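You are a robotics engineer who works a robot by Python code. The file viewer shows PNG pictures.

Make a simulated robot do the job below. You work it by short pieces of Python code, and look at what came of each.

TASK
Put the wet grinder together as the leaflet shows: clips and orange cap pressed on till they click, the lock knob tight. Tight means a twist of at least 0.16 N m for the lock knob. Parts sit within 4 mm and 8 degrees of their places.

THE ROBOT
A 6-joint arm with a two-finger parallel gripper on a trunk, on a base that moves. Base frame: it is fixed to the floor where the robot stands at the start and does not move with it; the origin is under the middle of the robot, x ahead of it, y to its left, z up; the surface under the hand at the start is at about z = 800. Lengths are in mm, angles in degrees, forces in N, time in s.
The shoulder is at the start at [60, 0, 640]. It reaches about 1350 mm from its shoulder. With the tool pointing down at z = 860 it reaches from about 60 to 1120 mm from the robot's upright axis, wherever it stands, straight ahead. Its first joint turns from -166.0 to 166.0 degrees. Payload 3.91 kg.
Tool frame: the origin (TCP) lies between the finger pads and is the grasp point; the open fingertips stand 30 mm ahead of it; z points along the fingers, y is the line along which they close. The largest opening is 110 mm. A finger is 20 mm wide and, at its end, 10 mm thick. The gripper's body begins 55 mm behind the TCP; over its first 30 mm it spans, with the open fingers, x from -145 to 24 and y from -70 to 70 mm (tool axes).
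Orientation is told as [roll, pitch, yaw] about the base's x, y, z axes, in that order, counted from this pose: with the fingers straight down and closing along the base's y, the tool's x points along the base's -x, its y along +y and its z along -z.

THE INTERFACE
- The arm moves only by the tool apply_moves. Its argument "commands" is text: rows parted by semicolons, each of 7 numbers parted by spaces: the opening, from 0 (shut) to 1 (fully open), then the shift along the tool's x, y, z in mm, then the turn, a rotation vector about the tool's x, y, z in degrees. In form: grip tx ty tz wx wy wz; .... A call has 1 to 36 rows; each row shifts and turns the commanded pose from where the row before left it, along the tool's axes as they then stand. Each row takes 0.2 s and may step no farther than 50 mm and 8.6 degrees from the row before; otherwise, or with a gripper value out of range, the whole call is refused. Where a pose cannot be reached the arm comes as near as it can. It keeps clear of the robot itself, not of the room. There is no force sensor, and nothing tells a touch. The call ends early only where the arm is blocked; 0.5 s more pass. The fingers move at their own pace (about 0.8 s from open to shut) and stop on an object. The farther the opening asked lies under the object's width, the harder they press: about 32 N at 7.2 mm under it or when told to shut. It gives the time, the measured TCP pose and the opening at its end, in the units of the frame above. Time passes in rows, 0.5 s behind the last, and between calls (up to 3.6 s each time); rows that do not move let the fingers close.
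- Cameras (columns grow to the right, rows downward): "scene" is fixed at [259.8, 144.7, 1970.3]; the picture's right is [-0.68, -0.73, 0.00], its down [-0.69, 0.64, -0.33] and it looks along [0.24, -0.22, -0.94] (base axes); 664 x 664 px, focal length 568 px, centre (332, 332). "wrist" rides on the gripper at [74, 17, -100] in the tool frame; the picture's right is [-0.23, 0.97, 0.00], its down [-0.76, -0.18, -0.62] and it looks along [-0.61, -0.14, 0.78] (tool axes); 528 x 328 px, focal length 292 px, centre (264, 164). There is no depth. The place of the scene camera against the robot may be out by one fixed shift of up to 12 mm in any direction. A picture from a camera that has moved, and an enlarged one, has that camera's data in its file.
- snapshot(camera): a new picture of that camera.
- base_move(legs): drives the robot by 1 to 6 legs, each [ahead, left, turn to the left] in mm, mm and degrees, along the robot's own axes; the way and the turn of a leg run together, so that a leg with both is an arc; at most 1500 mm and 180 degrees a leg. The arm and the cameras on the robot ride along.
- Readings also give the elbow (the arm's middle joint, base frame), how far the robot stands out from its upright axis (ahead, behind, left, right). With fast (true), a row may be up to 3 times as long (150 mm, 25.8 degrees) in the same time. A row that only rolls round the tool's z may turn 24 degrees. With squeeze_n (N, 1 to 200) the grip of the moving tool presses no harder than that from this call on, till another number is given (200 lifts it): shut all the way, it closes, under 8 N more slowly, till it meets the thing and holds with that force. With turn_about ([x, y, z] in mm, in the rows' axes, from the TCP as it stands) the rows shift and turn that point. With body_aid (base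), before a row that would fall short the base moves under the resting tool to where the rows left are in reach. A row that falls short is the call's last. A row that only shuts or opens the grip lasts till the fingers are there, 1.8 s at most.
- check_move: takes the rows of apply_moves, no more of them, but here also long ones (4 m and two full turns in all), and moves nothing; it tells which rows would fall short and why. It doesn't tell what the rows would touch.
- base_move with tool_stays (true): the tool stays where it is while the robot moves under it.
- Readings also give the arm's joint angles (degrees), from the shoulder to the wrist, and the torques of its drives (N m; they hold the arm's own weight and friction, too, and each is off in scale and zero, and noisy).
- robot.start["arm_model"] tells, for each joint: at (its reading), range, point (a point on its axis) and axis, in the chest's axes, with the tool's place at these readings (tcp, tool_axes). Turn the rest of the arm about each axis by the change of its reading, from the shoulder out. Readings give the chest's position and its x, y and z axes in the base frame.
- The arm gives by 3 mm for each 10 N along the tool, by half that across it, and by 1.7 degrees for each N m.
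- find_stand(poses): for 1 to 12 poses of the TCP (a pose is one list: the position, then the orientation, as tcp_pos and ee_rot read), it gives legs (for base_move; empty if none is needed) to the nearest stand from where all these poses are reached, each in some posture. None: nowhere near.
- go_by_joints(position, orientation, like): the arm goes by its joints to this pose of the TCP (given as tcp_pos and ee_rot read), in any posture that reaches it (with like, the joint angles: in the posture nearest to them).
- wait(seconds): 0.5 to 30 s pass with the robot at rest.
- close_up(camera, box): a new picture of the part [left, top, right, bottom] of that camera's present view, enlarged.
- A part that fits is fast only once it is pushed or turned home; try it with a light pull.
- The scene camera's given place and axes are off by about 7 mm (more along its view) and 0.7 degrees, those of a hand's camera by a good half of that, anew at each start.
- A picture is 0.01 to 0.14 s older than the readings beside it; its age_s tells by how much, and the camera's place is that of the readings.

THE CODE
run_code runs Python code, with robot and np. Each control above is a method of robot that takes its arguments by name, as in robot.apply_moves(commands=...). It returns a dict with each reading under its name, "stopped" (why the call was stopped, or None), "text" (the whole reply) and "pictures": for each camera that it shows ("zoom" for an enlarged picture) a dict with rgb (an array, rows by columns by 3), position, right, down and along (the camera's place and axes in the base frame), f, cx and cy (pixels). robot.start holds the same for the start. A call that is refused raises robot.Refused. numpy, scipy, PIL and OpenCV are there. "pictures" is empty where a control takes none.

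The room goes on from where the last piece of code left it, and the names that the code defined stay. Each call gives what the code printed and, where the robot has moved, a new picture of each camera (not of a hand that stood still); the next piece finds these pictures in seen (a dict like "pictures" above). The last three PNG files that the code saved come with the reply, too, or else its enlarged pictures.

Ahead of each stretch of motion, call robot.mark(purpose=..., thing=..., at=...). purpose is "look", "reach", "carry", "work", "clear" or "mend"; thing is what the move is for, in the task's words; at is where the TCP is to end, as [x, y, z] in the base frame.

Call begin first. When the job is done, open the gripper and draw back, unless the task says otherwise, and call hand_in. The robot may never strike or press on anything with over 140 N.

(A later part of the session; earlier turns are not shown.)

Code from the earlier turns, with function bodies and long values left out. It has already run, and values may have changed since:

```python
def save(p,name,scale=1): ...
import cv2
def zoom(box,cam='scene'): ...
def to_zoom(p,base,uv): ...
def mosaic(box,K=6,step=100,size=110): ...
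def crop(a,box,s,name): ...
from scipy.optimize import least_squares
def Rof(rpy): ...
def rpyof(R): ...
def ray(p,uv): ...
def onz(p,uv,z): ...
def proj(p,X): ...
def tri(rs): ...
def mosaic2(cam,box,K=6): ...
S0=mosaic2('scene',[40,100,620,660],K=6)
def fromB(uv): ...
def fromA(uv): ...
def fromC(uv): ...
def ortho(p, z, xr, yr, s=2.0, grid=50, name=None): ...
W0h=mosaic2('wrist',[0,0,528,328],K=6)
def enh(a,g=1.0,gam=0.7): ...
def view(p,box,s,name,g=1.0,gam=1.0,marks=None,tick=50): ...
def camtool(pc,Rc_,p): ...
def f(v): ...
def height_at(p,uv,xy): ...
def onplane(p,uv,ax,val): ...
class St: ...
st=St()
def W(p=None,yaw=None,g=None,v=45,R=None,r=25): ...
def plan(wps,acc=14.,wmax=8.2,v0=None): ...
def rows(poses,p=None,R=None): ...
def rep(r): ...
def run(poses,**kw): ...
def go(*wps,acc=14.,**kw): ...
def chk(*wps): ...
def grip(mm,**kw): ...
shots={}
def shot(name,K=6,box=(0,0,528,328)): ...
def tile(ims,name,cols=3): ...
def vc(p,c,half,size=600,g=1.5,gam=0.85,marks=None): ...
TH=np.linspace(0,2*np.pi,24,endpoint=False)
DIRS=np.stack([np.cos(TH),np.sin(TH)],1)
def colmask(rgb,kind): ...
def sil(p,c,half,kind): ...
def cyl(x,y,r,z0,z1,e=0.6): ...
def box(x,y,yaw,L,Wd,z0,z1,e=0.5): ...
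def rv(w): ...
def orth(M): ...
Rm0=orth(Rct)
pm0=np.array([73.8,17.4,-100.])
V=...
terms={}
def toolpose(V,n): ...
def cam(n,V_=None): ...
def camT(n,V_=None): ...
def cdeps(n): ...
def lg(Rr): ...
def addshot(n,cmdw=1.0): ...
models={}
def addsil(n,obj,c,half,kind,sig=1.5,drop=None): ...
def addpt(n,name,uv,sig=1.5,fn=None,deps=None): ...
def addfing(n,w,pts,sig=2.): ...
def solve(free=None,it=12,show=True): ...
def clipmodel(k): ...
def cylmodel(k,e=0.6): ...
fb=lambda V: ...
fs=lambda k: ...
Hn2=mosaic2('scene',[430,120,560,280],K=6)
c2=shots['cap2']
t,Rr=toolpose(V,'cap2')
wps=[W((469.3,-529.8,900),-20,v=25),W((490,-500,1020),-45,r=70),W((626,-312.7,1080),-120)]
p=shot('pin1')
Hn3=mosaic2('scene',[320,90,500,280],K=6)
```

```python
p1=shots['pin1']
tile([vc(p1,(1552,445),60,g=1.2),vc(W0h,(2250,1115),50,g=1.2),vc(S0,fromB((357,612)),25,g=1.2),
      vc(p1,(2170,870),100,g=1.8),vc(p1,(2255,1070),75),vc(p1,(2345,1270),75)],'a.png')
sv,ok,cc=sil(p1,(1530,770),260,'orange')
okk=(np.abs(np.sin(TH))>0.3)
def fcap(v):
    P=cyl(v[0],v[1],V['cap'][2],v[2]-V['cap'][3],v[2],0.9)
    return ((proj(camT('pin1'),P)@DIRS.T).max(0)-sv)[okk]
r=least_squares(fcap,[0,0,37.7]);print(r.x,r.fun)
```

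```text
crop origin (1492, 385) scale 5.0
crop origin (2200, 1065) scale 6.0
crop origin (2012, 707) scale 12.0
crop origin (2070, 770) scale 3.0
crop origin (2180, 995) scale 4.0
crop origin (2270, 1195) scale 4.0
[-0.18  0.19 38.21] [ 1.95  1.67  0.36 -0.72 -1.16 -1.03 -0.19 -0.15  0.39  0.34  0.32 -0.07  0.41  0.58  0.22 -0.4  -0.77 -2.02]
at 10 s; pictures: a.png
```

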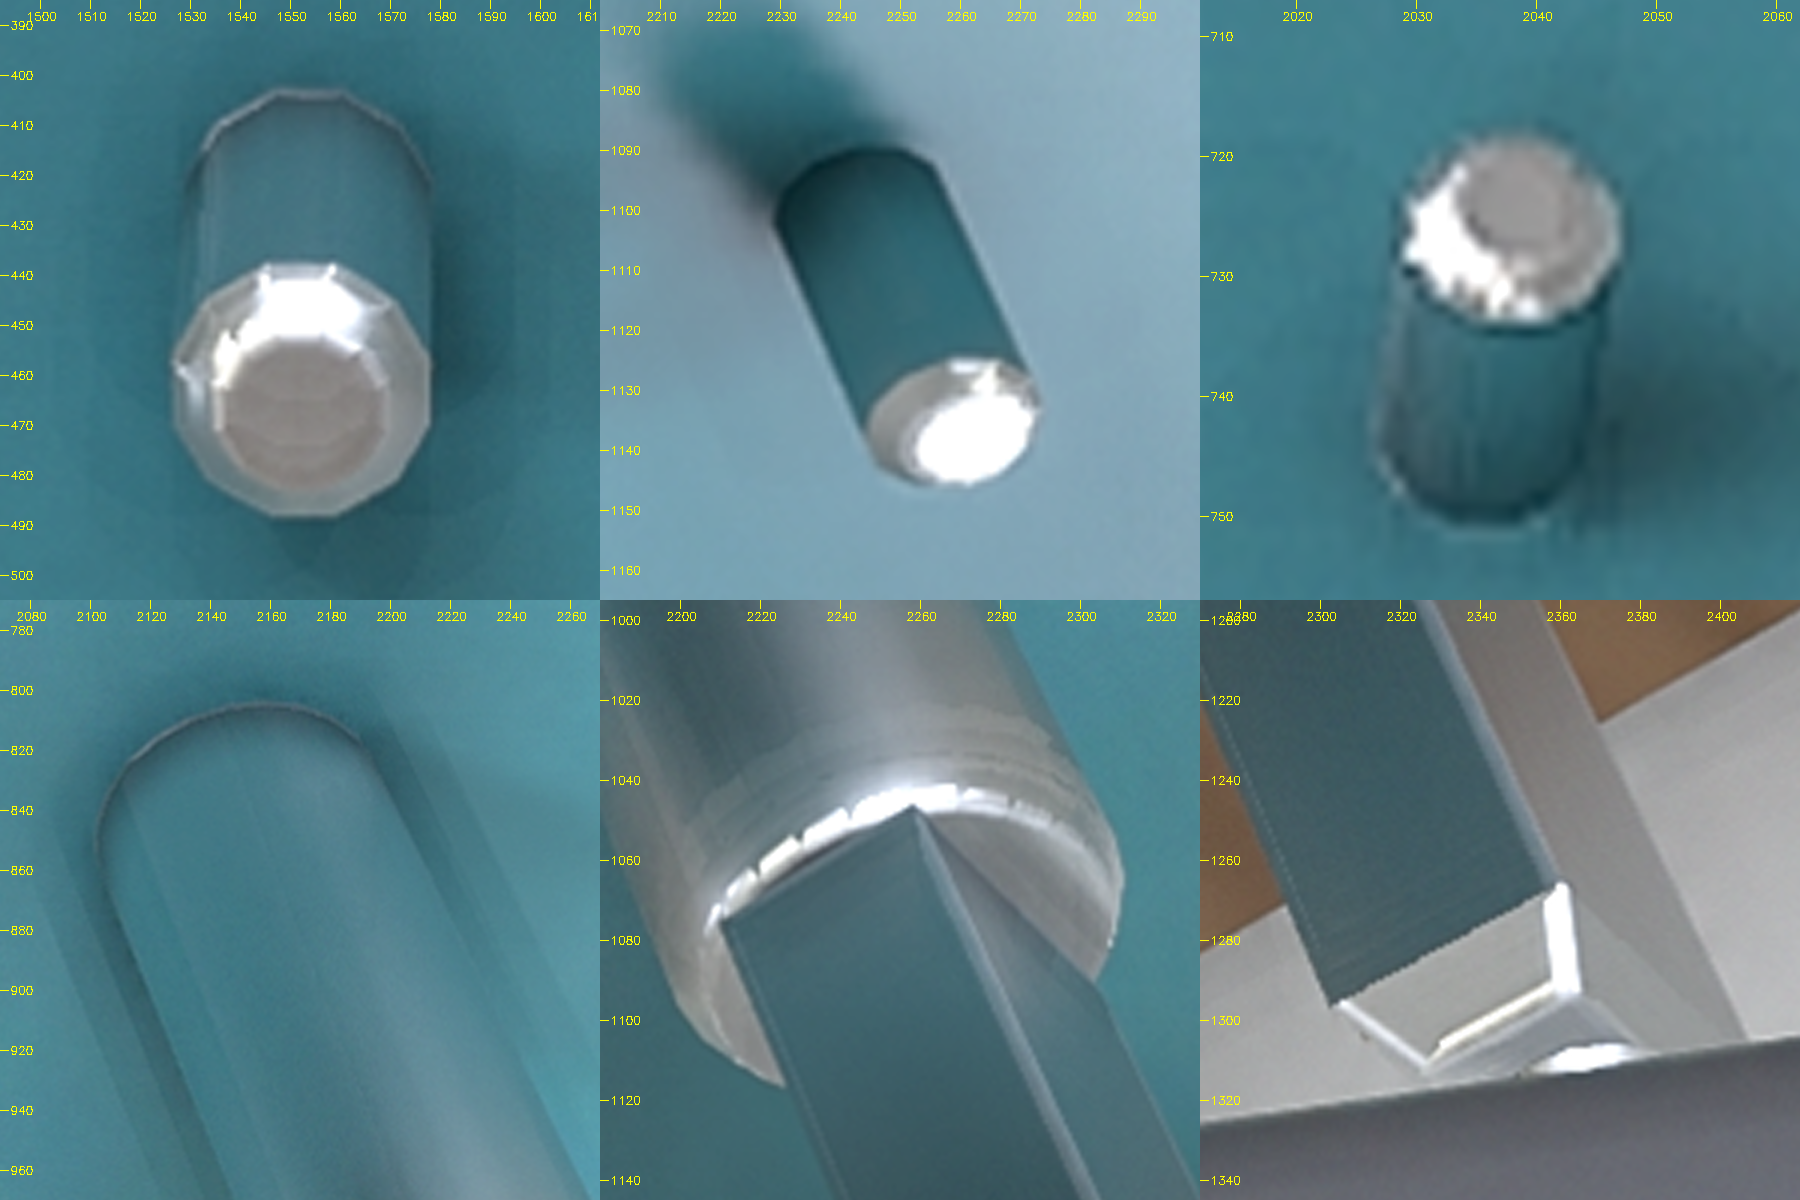

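```python
addpt('w0','pin',(2262,1138),1.0);addpt('S0','pin',(2038.2,723.5),0.7);addpt('pin1','pin',(1552.3,467.5),1.0)
V['ztow']=np.array([970.]);fp=lambda V:np.r_[V['pin'][:2],V['ztow']]
addpt('w0','pinf',(2243,1100),1.5,fp,['pin','ztow']);addpt('S0','pinf',(2035.2,742.8),1,fp,['pin','ztow']);addpt('pin1','pinf',(1553.5,426.5),1.5,fp,['pin','ztow'])
V['rect']=np.array([2.4,5,7,1008.])
def uv2w(V,u,v,z):
    a=np.radians(V['rect'][0]); return np.array([V['shaft'][0]+u*np.cos(a)-v*np.sin(a),V['shaft'][1]+u*np.sin(a)+v*np.cos(a),z])
def addrect(n,su,sv_,lvl,uv,sig=1.5):
    addpt(n,'rect%d%d%d'%(su,sv_,lvl),uv,sig,lambda V:uv2w(V,su*V['rect'][1],sv_*V['rect'][2],V['rect'][3] if lvl else V['shaft'][3]),['rect','shaft'])
for a in [('pin1',1,1,0,(2258.5,1046.5)),('pin1',1,1,1,(2360,1265.5)),('pin1',-1,1,0,(2210,1075)),('pin1',-1,1,1,(2302.5,1296)),('pin1',1,-1,0,(2304,1090)),
 ('w0',-1,-1,0,(1486,1197.5)),('w0',-1,-1,1,(1476.5,1359.5)),('w0',-1,1,0,(1544.5,1187)),('w0',-1,1,1,(1541,1348)),('w0',1,1,1,(1553.5,1374.5)),
 ('S0',-1,1,0,(2342,492),1),('S0',-1,1,1,(2363.5,411.5),1),('S0',1,1,0,(2323,479),1),('S0',1,1,1,(2343.5,396),1),('S0',-1,-1,1,(2391.5,387),1)]: addrect(*a)
for k in ['pt_shs_S0','pt_shs_w0']: terms.pop(k)
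addpt('pin1','shf',(2153,848),2.5,fs(2),['shaft'])
addfing('cap2',46,{(1,-1):(1211,720),(-1,-1):(1291,907),(1,1):(1800,596)})
addpt('cap2','bc',(764,963),2,fb,['bc','zb'])
solve()
def intool(n,X): t,Rr=toolpose(V,n); return Rr.T@(np.asarray(X)-t)
print('pin in tool',intool('pin1',V['pin']))
r=least_squares(fcap,[0,0,37.7]);print('cap in tool',r.x)
print('pin dia',51/1752*np.dot(V['pin']-cam('pin1')['position'],cam('pin1')['along']))
```

```text
mount [-2.15  4.13  5.59  0.05  0.42  0.04] +- [0.35 0.26 0.81 0.08 0.12 0.08]
scene [-3.18  9.5  -1.96 -0.25 -0.57 -0.21] +- [2.77 2.03 2.32 0.1  0.14 0.11]
off [-0.2   0.17  0.69] +- [0.38 0.38 0.38]
zb [812.4] +- [0.95]
fing [ 9.85  1.01 -0.1 ] +- [0.07 0.13 0.69]
T_w0 [ 0.32 -0.02 -0.25 -0.02  0.02 -0.04] +- [0.41 0.38 0.38 0.07 0.07 0.06]
T_cap1 [-0.81 -0.12  0.88  0.02 -0.01  0.04] +- [0.32 0.31 0.34 0.07 0.08 0.07]
clipdim [34.63  9.62 17.85] +- [0.18 0.14 0.37]
clipA [ 490.12 -471.89  -27.15] +- [0.4  0.34 0.23]
clipB [ 452.07 -306.84   55.52] +- [0.49 0.43 0.5 ]
cap [ 468.81 -530.03   16.66   18.28] +- [0.4  0.37 0.1  0.41]
brass [ 480.46 -390.93   17.93    4.23] +- [0.45 0.39 0.15 0.9 ]
bc [ 451.56 -605.7 ] +- [0.43 0.51]
shaft [ 631.58 -471.61  894.15  962.88 1030.84] +- [0.46 0.39 1.15 0.95 0.99]
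pin [ 625.41 -313.53  985.11] +- [0.42 0.39 0.91]
T_cap2 [-0.19  0.36  1.02 -0.05 -0.15  0.08] +- [0.35 0.32 0.35 0.07 0.08 0.07]
T_pin1 [-0.22  0.51  1.19  0.04  0.06  0.11] +- [0.42 0.38 0.38 0.07 0.08 0.08]
ztow [972.92] +- [0.94]
rect [   2.54    4.41    6.9  1009.68] +- [0.7  0.08 0.1  0.9 ]
large: {'pt_pin_w0': 1.2, 'pt_rect-110_S0': 1.3, 'fing_cap2': 1.1}
pin in tool [-1.35  0.46 96.08]
cap in tool [-0.19  0.2  38.16]
pin dia 5.724938930629916
at 10 s; pictures: none, as the robot has not moved
```

```python
d=st.R@np.array([-1.16,0.26,0]); xy=st.p[:2]+d[:2]; print(xy)
go(W((*xy,1040),v=25),W((*xy,1025),v=12),W((*xy,1009.5),v=4))
p=shot('pin2'); save(p,'a.png',0.5)
def capin(p):
    sv,ok,cc=sil(p,(1530,770),260,'orange')
    f=lambda v:((proj(camT('pin1'),cyl(v[0],v[1],V['cap'][2],v[2]-V['cap'][3],v[2],0.9))@DIRS.T).max(0)-sv)[okk]
    r=least_squares(f,[0,0,37.7]);print('cap in tool',r.x,np.abs(r.fun).max())
capin(p)
```

```text
[ 625.65 -313.83]
t 12.3 tcp [625.1, -313.0, 1010.6] [0.1, 0.1, -119.7] w 32.3 | cmd [ 625.65 -313.83 1009.5 ] [   0.    0. -120.] | d [-0.55  0.83  1.1 ] | stopped None
   q [29.0, 4.6, 0.0, 91.1, 0.1, 84.2, 90.7] tq [0.81, -30.61, 1.14, -17.46, -0.46, 0.43, -0.33]
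cam in tool [  74.4    18.28 -102.24] in cmd [  74.76   16.83 -103.5 ]
cap in tool [-0.41  0.04 38.47] 5.9708606402452915
at 12 s; pictures: scene, wrist, a.png
```

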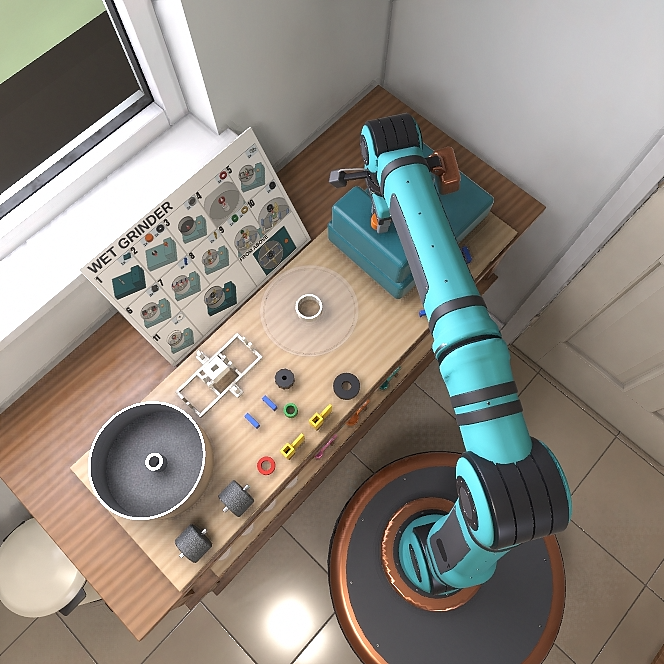

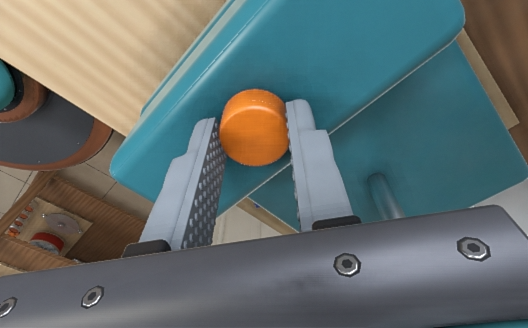

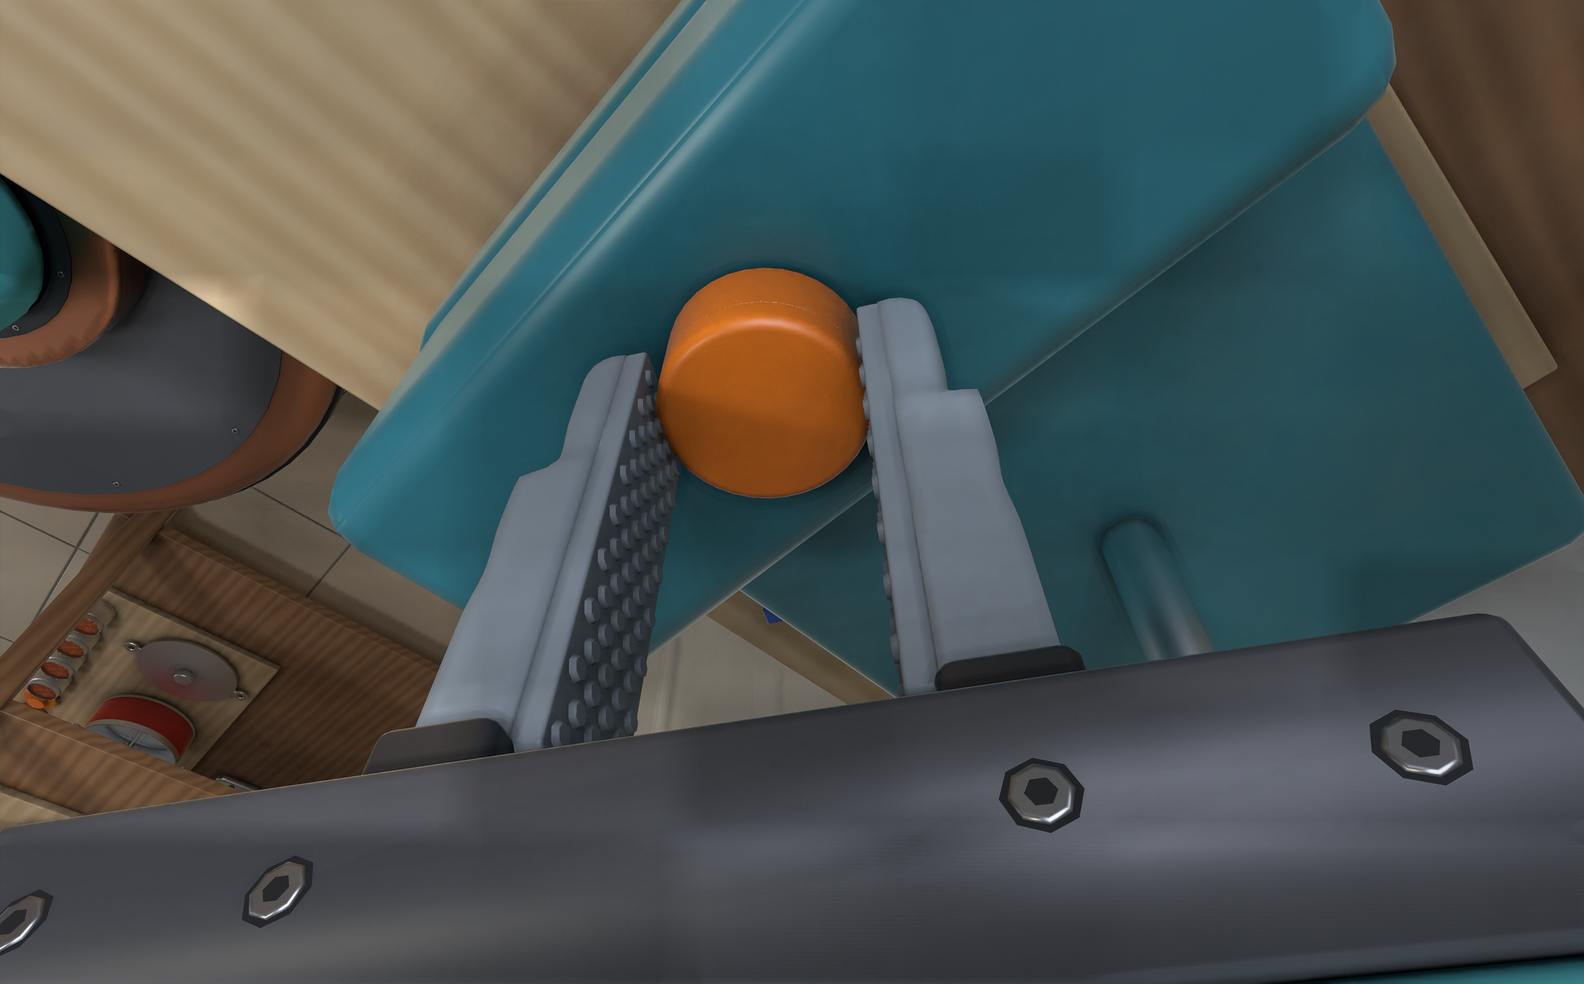

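```python
robot.mark(purpose='work',thing='orange cap',at=[625.6,-313.8,1010])
go(W((*xy,1002.5),v=3))
p=shot('pin3'); capin(p)
tile([vc(shots['pin2'],(2270,1090),100,g=1.8),vc(p,(2270,1090),100,g=1.8),vc(shots['pin2'],(1530,760),260),vc(p,(1530,760),260)],'a.png',2)
```

```text
t 13.2 tcp [626.1, -312.6, 1010.4] [0.0, 0.1, -119.7] w 32.3 | cmd [ 625.65 -313.83 1002.5 ] [   0.    0. -120.] | d [0.45 1.23 7.9 ] | stopped None
   q [29.0, 4.7, 0.0, 91.1, 0.0, 84.2, 90.8] tq [0.68, -22.09, 1.58, -6.84, -0.24, 1.13, -0.31]
cam in tool [ 73.62  17.97 -98.37] in cmd [  74.84   17.36 -106.4 ]
cap in tool [-0.3   0.13 38.27] 3.2299810702147624
crop origin (2170, 990) scale 3.0
crop origin (2170, 990) scale 3.0
crop origin (1270, 500) scale 1.1538461538461537
crop origin (1270, 500) scale 1.1538461538461537
at 13 s; pictures: scene, wrist, a.png
```

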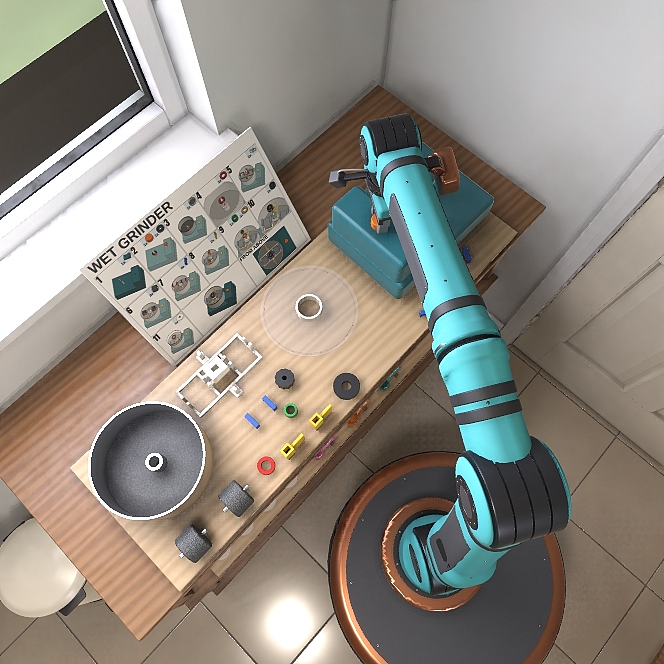

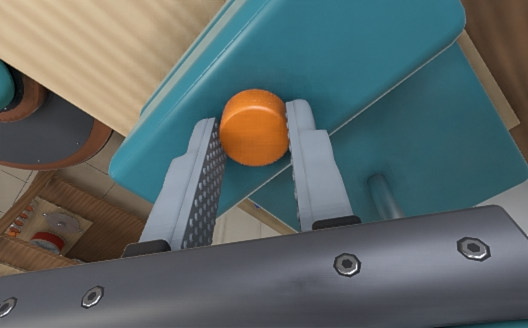

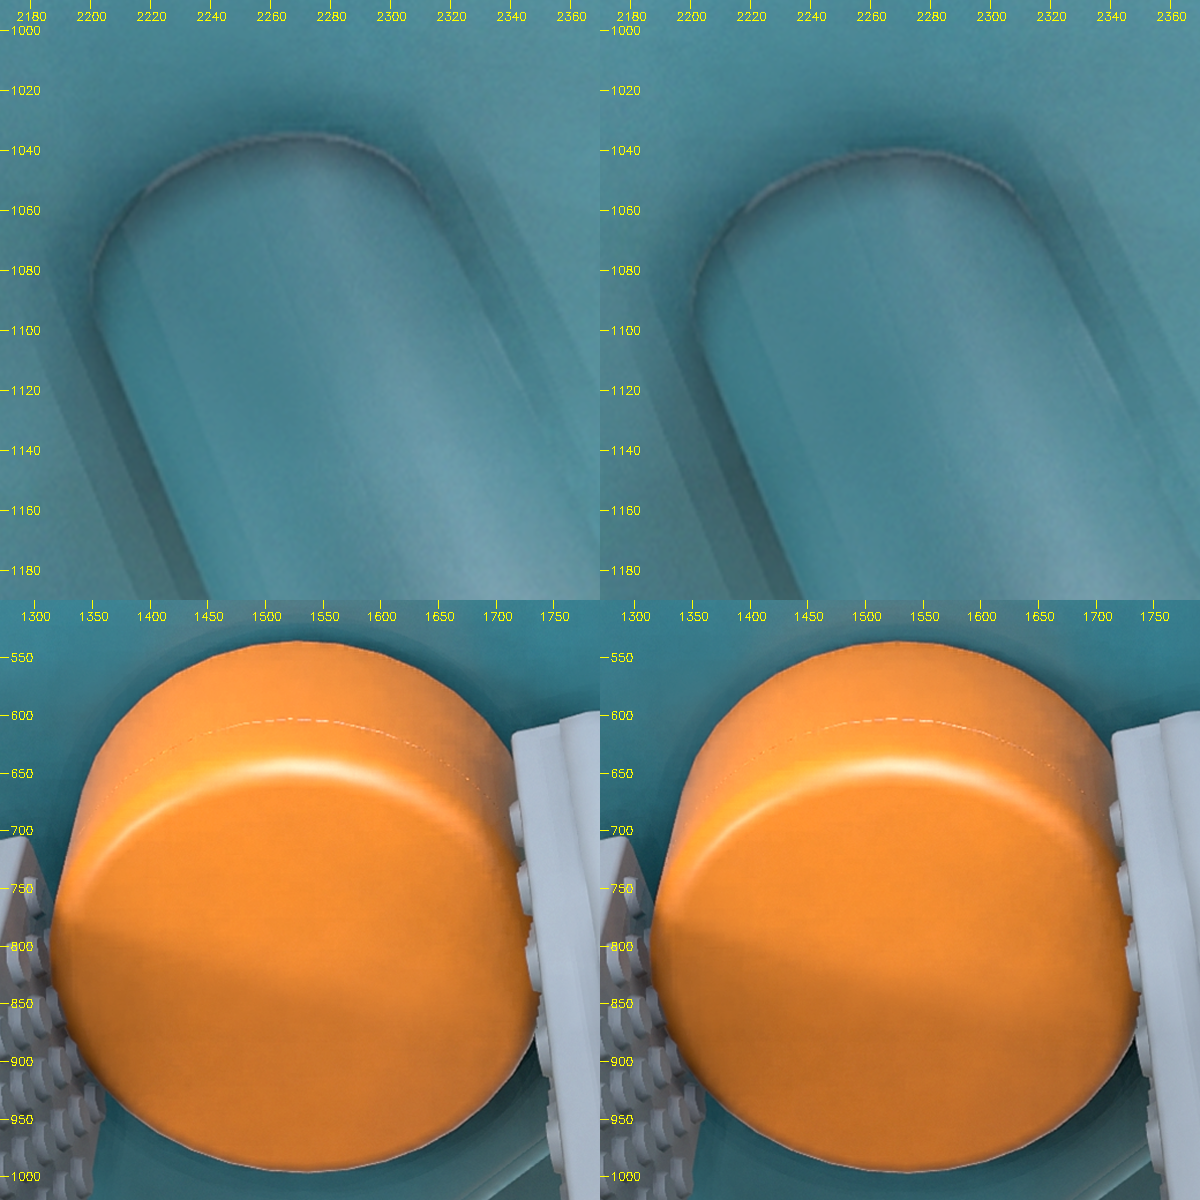

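```python
go(W((*xy,1011.9),v=4))
p=shot('pin4'); capin(p)
tile([vc(shots['pin3'],(2270,1090),100,g=1.8),vc(p,(2270,1090),100,g=1.8)],'a.png',2)
```

```text
t 14.0 tcp [626.2, -312.6, 1010.4] [-0.1, 0.0, -119.7] w 32.3 | cmd [ 625.65 -313.83 1011.9 ] [   0.    0. -120.] | d [ 0.55  1.23 -1.5 ] | stopped None
   q [29.0, 4.7, 0.0, 91.1, 0.0, 84.3, 90.8] tq [1.15, -33.43, 1.18, -20.26, 0.01, 0.27, -0.31]
cam in tool [ 73.38  18.07 -98.53] in cmd [ 74.82  17.72 -97.  ]
cap in tool [-0.31  0.11 38.29] 2.3575100075463524
crop origin (2170, 990) scale 3.0
crop origin (2170, 990) scale 3.0
at 14 s; pictures: scene, wrist, a.png
```

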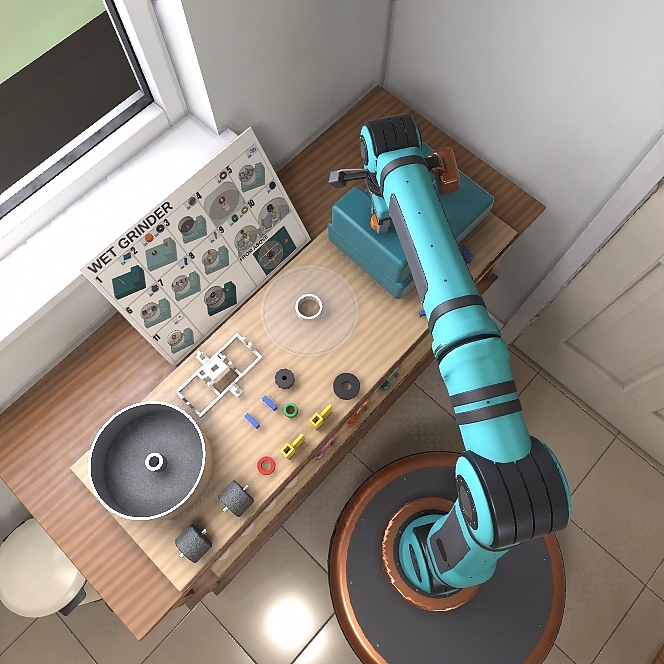

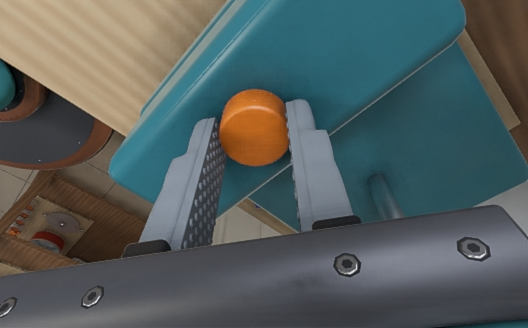

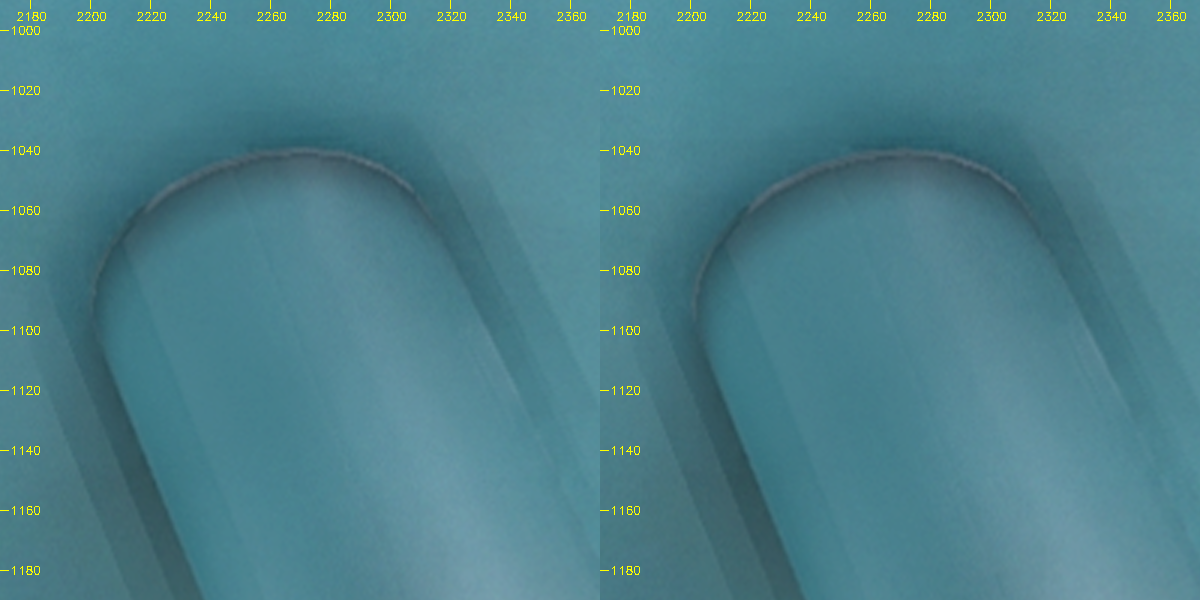

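```python
V['mount'][:3]+=pm0-np.array([74.8,17.4,-100.4]); pm0=np.array([74.8,17.4,-100.4])
def addshot(n,cmdw=1.0):
    p=shots[n]; V.setdefault('T_'+n,np.zeros(6))
    Rc_=orth(np.stack([p['right'],p['down'],p['along']],1))@Rm0.T; pc_=p['position']-Rc_@pm0; Rr_=Rof(p['rot'])
    def f(V):
        t,Rr=toolpose(V,n); d=V['T_'+n]
        return np.r_[(t-p['tcp'])/0.9,lg(Rr@Rr_.T)/0.18,(t-pc_)/0.8,lg(Rr@Rc_.T)/0.18,cmdw*(d[:3]-V['off'])/[0.3,0.3,0.5],cmdw*d[3:]/0.08]
    terms['pose_'+n]=(f,['T_'+n,'off'])
addshot('w0',0.2)
for n in('cap1','cap2','pin1'): addshot(n)
solve(show=['mount','off','zb','brass','clipA','shaft','pin'])
robot.mark(purpose='clear',thing='orange cap',at=[620,-318,1040])
go(W((*xy,1009.8),g=50,v=6,r=0),W((*xy,1012),g=50,v=2))
robot.mark(purpose='reach',thing='brass washer',at=[480.5,-391,843])
wps=[W((*xy,1048),-120,v=25,r=20),W((483,-390,1040),-170,r=45),W((480.5,-391,900),-178,g=50)]
chk(*wps); go(*wps)
p=shot('br1'); save(p,'a.png',0.5); addshot('br1')
c=proj(cam('br1'),[*V['brass'][:2],815]); addsil('br1','brass',c,220,'brass',2)
c=proj(cam('br1'),[*V['clipA'][:2],822]); print(c, proj(cam('br1'),[*V['clipB'][:2],822]))
```

```text
mount [-3.3   4.28  5.96  0.1   0.48  0.06] +- [0.37 0.29 0.82 0.09 0.13 0.08]
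off [-0.11  0.04  0.81] +- [0.35 0.34 0.4 ]
zb [812.51] +- [0.95]
clipA [ 490.33 -472.05  -27.2 ] +- [0.42 0.37 0.23]
brass [ 480.72 -391.23   17.89    4.21] +- [0.47 0.42 0.15 0.9 ]
shaft [ 631.53 -471.68  894.12  962.76 1030.6 ] +- [0.46 0.4  1.13 0.94 0.99]
pin [ 625.47 -313.94  984.8 ] +- [0.42 0.39 0.9 ]
large: {'pt_pin_w0': 1.1, 'pt_rect-110_S0': 1.3, 'fing_cap2': 1.1}
t 14.8 tcp [626.0, -312.4, 1014.3] [0.1, -0.1, -120.1] w 50.4 | cmd [ 625.65 -313.83 1012.  ] [   0.    0. -120.] | d [0.35 1.43 2.3 ] | stopped None
   q [28.9, 4.5, 0.0, 91.0, -0.1, 84.2, 91.2] tq [0.9, -30.02, 1.18, -18.1, -0.07, -0.07, -0.32]
14 rows; every row is in reach
t 18.0 tcp [479.3, -389.5, 900.1] [-0.1, 0.1, -178.0] w 50.4 | cmd [ 480.5 -391.   900. ] [   0.    0. -178.] | d [-1.2  1.5  0.1] | stopped None
   q [42.9, -1.0, 0.0, 109.2, 0.1, 71.6, 135.1] tq [0.88, -23.96, 1.31, -17.32, -0.24, -0.22, -0.35]
cam in tool [ 74.39  17.83 -99.5 ] in cmd [ 73.07  16.46 -99.7 ]
[2357.76  271.18] [903.55 870.11]
at 18 s; pictures: scene, wrist, a.png
```

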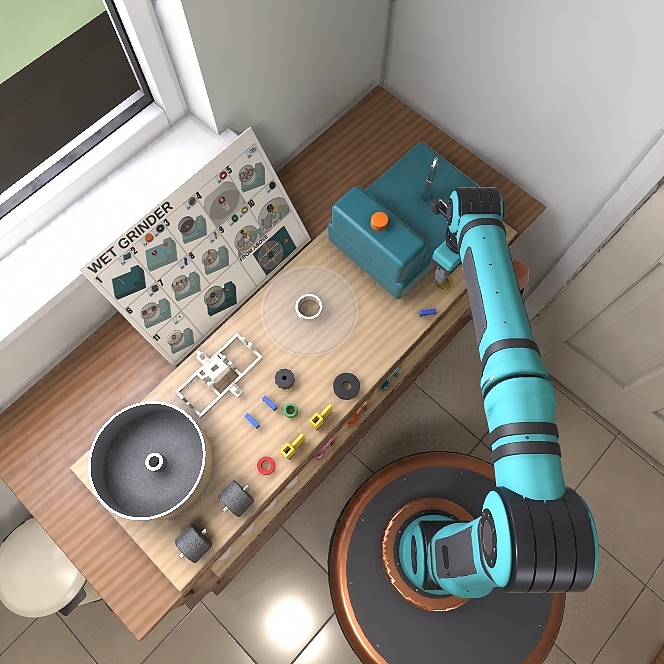

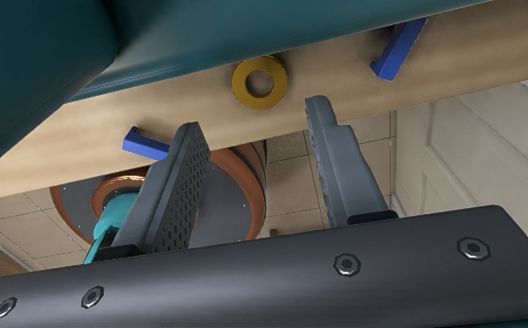

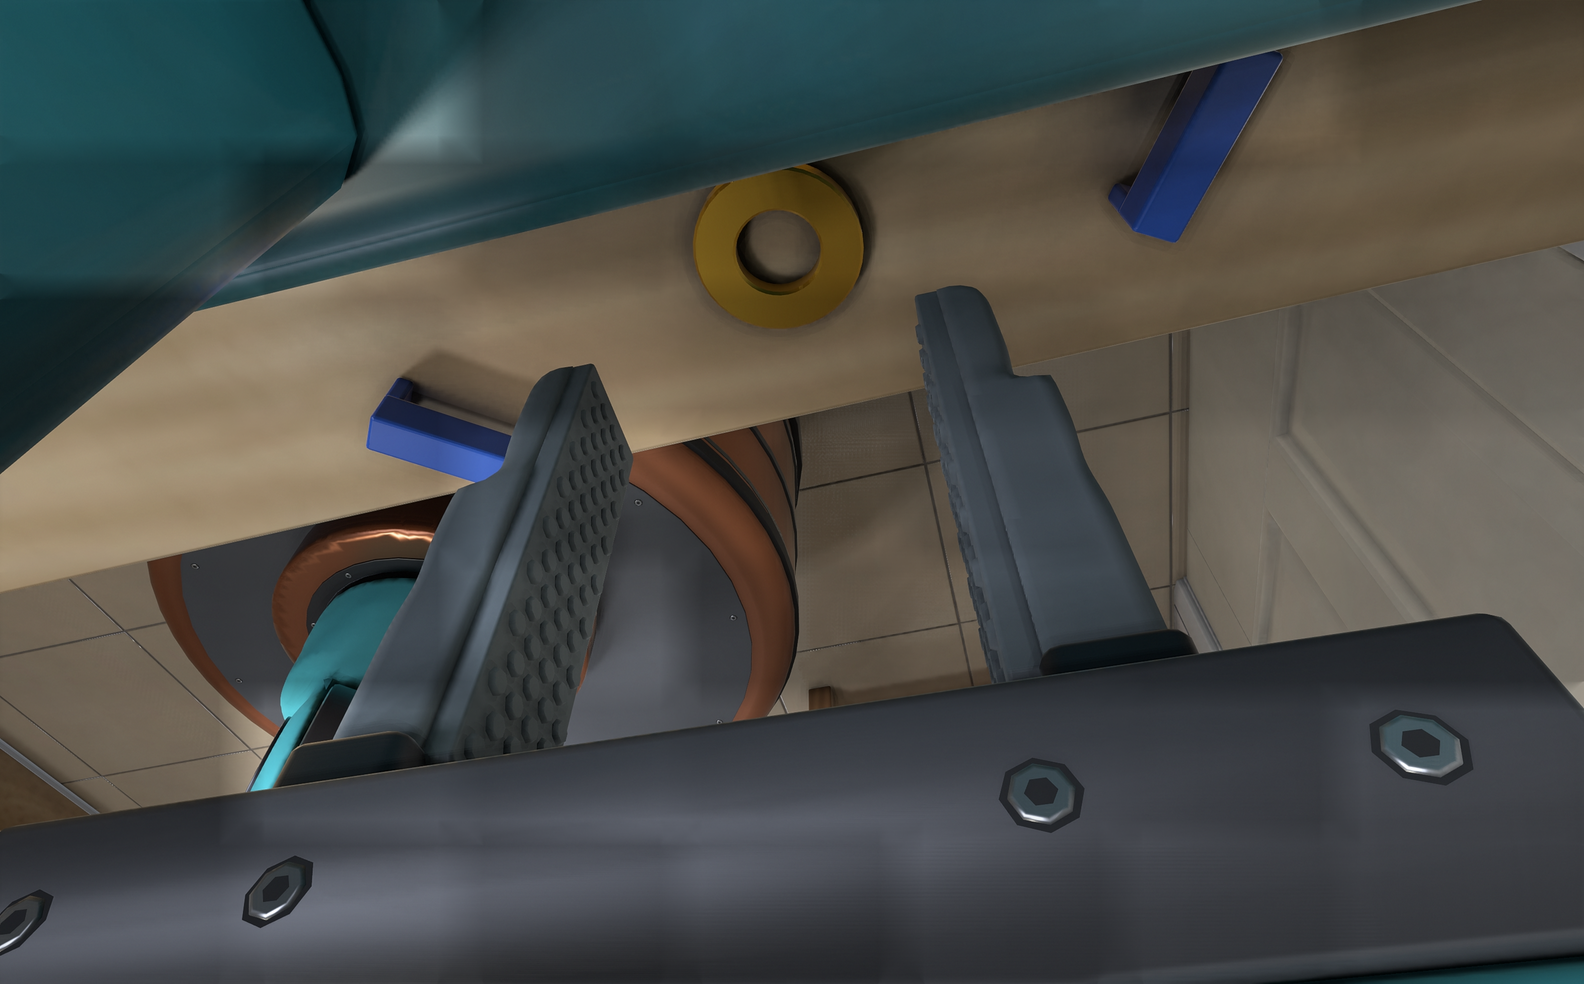

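```python
b1=shots['br1']
c=proj(cam('br1'),[*V['brass'][:2],815])
def showsil(n,obj,half=200,size=600):
    P=proj(cam(n),models[obj][0](V)); c=P.mean(0); h=cv2.convexHull(P.astype(np.float32))[:,0]
    return vc(shots[n],c,half,size,marks=h)
addsil('br1','brass',c,220,'brass',2,drop=lambda a:(a>235)&(a<300))
addsil('br1','clipA',(2390,290),230,'blue',2,drop=lambda a:(a>200)&(a<320))
addsil('br1','clipB',(880,860),200,'blue',2,drop=lambda a:(a<115)|(a>280))
solve()
tile([showsil('br1','brass'),showsil('br1','clipA',230),showsil('br1','clipB')],'a.png')
print(intool('br1',[*V['brass'][:2],V['zb'][0]]))
```

```text
mount [-3.54  4.28  6.15  0.13  0.53  0.04] +- [0.35 0.27 0.76 0.08 0.12 0.07]
scene [-0.84  8.54 -5.68 -0.32 -0.45 -0.16] +- [2.52 1.95 2.19 0.09 0.12 0.09]
off [-0.37  0.29  0.64] +- [0.31 0.31 0.37]
zb [812.99] +- [0.87]
fing [ 9.82  0.94 -0.12] +- [0.07 0.11 0.69]
T_w0 [ 1.07 -0.11 -0.92  0.01  0.05 -0.  ] +- [0.5  0.45 0.41 0.08 0.1  0.07]
T_cap1 [-0.57 -0.07  0.8  -0.01  0.01  0.01] +- [0.32 0.31 0.35 0.06 0.06 0.06]
clipdim [34.49  9.6  17.67] +- [0.15 0.13 0.32]
clipA [ 489.89 -472.13  -27.16] +- [0.32 0.3  0.21]
clipB [ 451.83 -307.55   55.63] +- [0.38 0.37 0.48]
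cap [ 468.68 -529.98   16.58   18.19] +- [0.34 0.33 0.1  0.41]
brass [ 480.08 -391.37   17.85    4.43] +- [0.34 0.32 0.09 0.49]
bc [ 451.49 -605.41] +- [0.37 0.44]
shaft [ 631.22 -471.49  893.88  962.51 1030.29] +- [0.43 0.38 1.1  0.92 0.98]
pin [ 625.02 -313.93  984.43] +- [0.38 0.34 0.87]
T_cap2 [-0.13  0.28  1.24 -0.03 -0.07  0.05] +- [0.33 0.3  0.34 0.06 0.07 0.06]
T_pin1 [-0.44  0.19  0.97  0.01  0.04  0.06] +- [0.35 0.34 0.39 0.06 0.07 0.07]
ztow [972.24] +- [0.91]
rect [   2.59    4.4     6.86 1009.25] +- [0.7  0.08 0.1  0.88]
T_br1 [-0.44  1.01 -0.57  0.05 -0.05 -0.03] +- [0.36 0.34 0.36 0.06 0.07 0.06]
large: {'pt_pin_w0': 1.1, 'pt_rect-110_S0': 1.3, 'fing_cap2': 1.0}
crop origin (1357, 292) scale 1.5
crop origin (2150, 30) scale 1.3043478260869565
crop origin (710, 671) scale 1.5
[-0.11  1.45 86.44]
at 18 s; pictures: a.png
```

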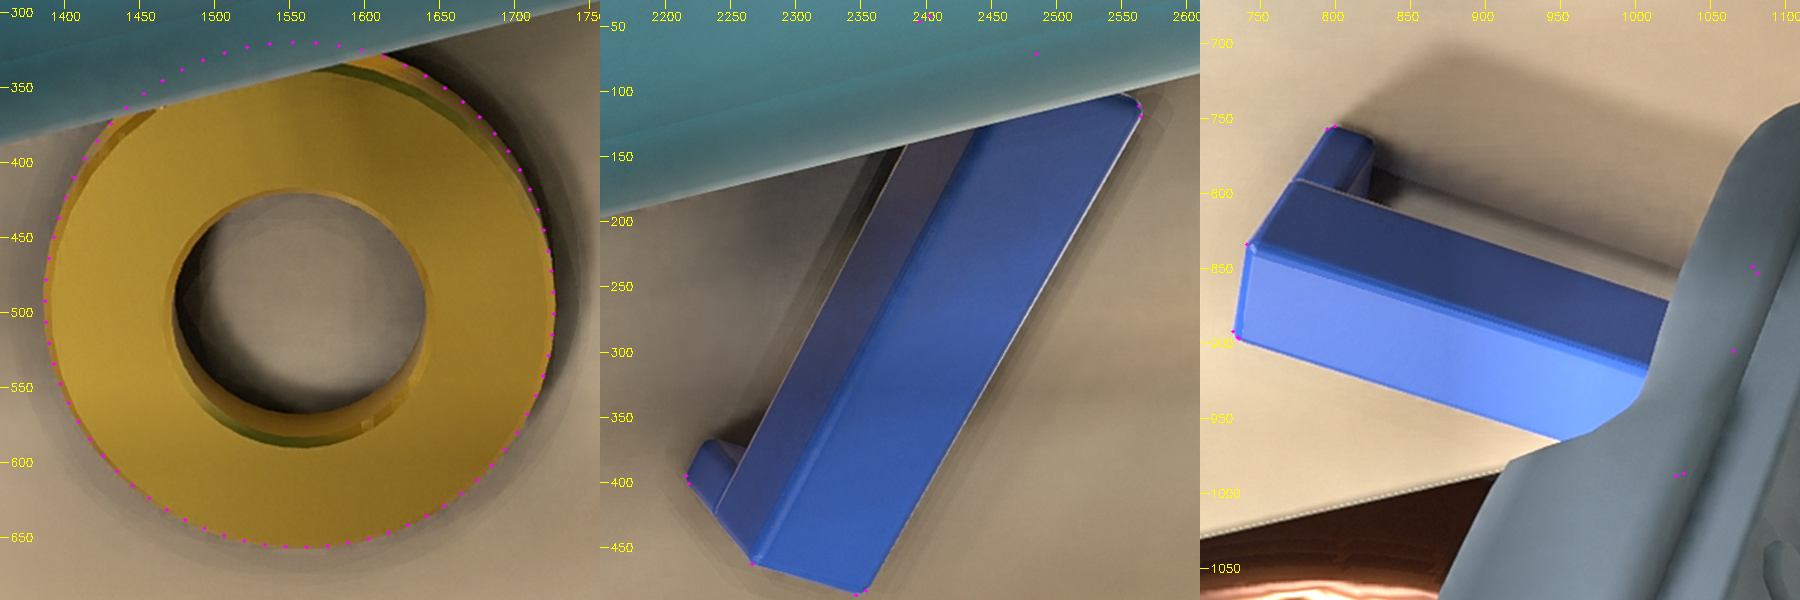

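```python
d=st.R@np.array([-0.11,1.3,0]); xy=st.p[:2]+d[:2]
go(W((*xy,865),g=48,v=20),W((*xy,843.9),g=46,v=8))
grip(0)
p=shot('br2'); save(p,'a.png',0.5)
```

```text
t 19.7 tcp [480.1, -391.4, 843.3] [-0.2, -0.1, -177.8] w 46.5 | cmd [ 480.44 -392.3   843.9 ] [   0.    0. -178.] | d [-0.34  0.9  -0.6 ] | stopped None
   q [43.1, 0.7, 0.0, 113.4, 0.1, 66.0, 134.9] tq [1.44, -25.11, 1.44, -17.2, -0.13, -0.11, -0.34]
t 20.7 tcp [479.7, -391.1, 843.4] [-0.1, 0.0, -177.8] w 33.9 | cmd [ 480.44 -392.3   843.9 ] [   0.    0. -178.] | d [-0.74  1.2  -0.5 ] | stopped None
   q [43.1, 0.6, 0.0, 113.4, 0.1, 65.9, 134.9] tq [0.87, -24.63, 1.55, -17.45, -0.09, 0.06, -0.35]
cam in tool [  74.99   17.12 -101.03] in cmd [  74.36   15.8  -100.5 ]
at 21 s; pictures: scene, wrist, a.png
```

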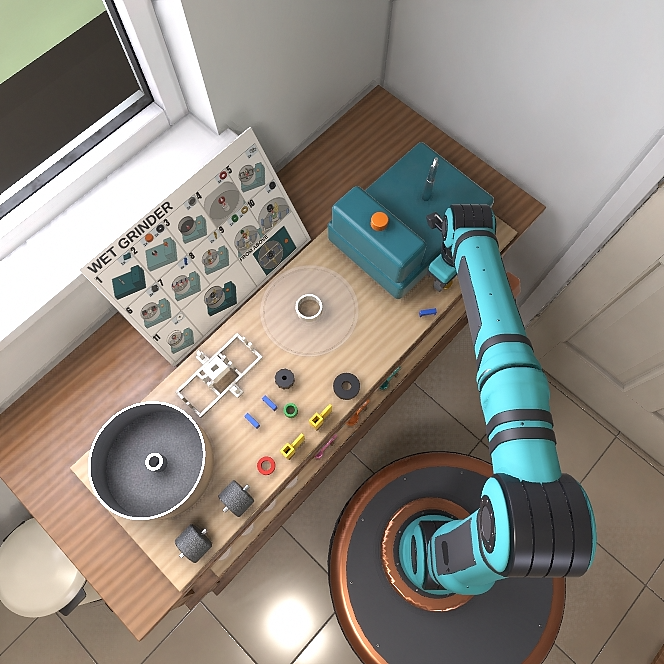

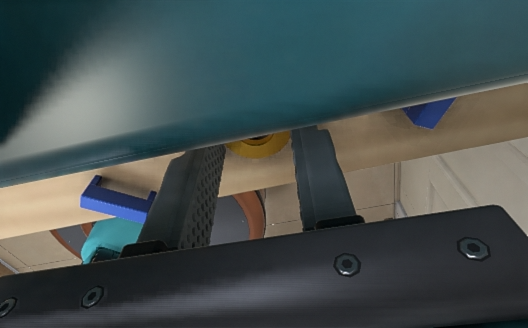

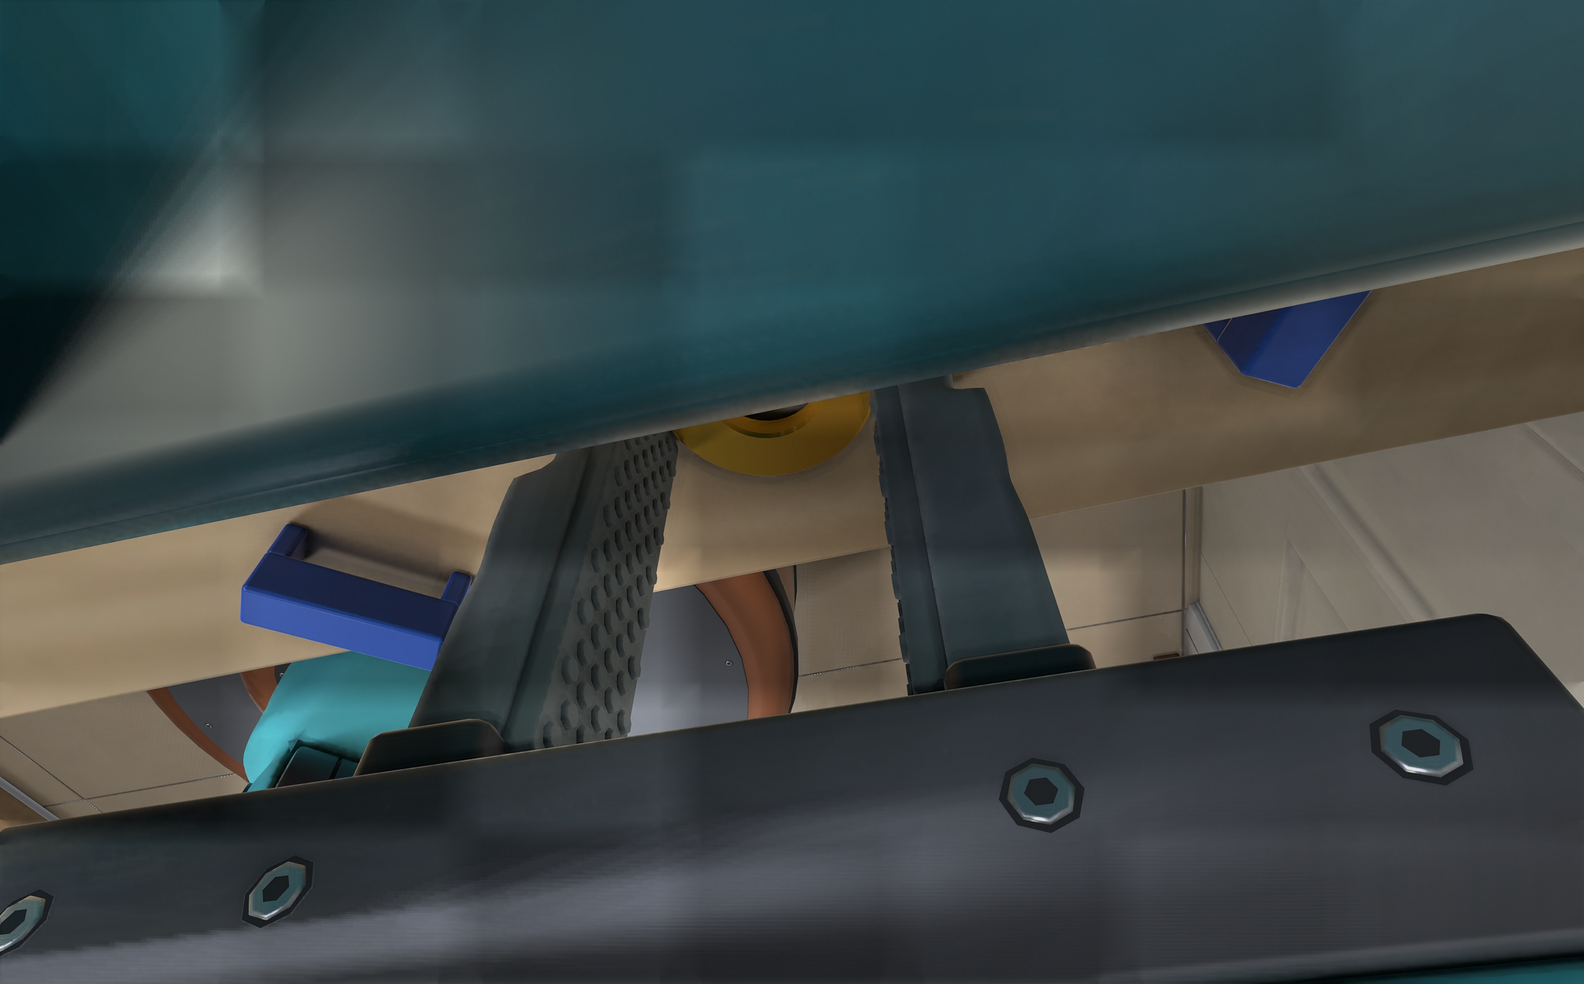

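```python
robot.mark(purpose='carry',thing='brass washer',at=[468,-215,844])
wps=[W((*xy,918),v=30,r=40),W((468,-215,918),r=40),W((468,-215,860),v=25),W((468,-215,843.8),v=7)]
chk(*wps); go(*wps)
p=shot('br3'); save(p,'a.png',0.5)
```

```text
14 rows; every row is in reach
t 23.8 tcp [467.3, -214.0, 846.9] [0.2, 0.0, -178.2] w 0.0 | cmd [ 468.  -215.   843.8] [   0.    0. -178.] | d [-0.7  1.   3.1] | stopped None
   q [27.7, -10.4, 0.0, 124.1, -0.1, 66.1, 150.5] tq [-0.3, -12.0, 1.05, -13.42, 0.07, 0.37, -0.27]
cam in tool [  73.44   16.16 -100.34] in cmd [  72.72   15.05 -103.5 ]
at 24 s; pictures: scene, wrist, a.png
```

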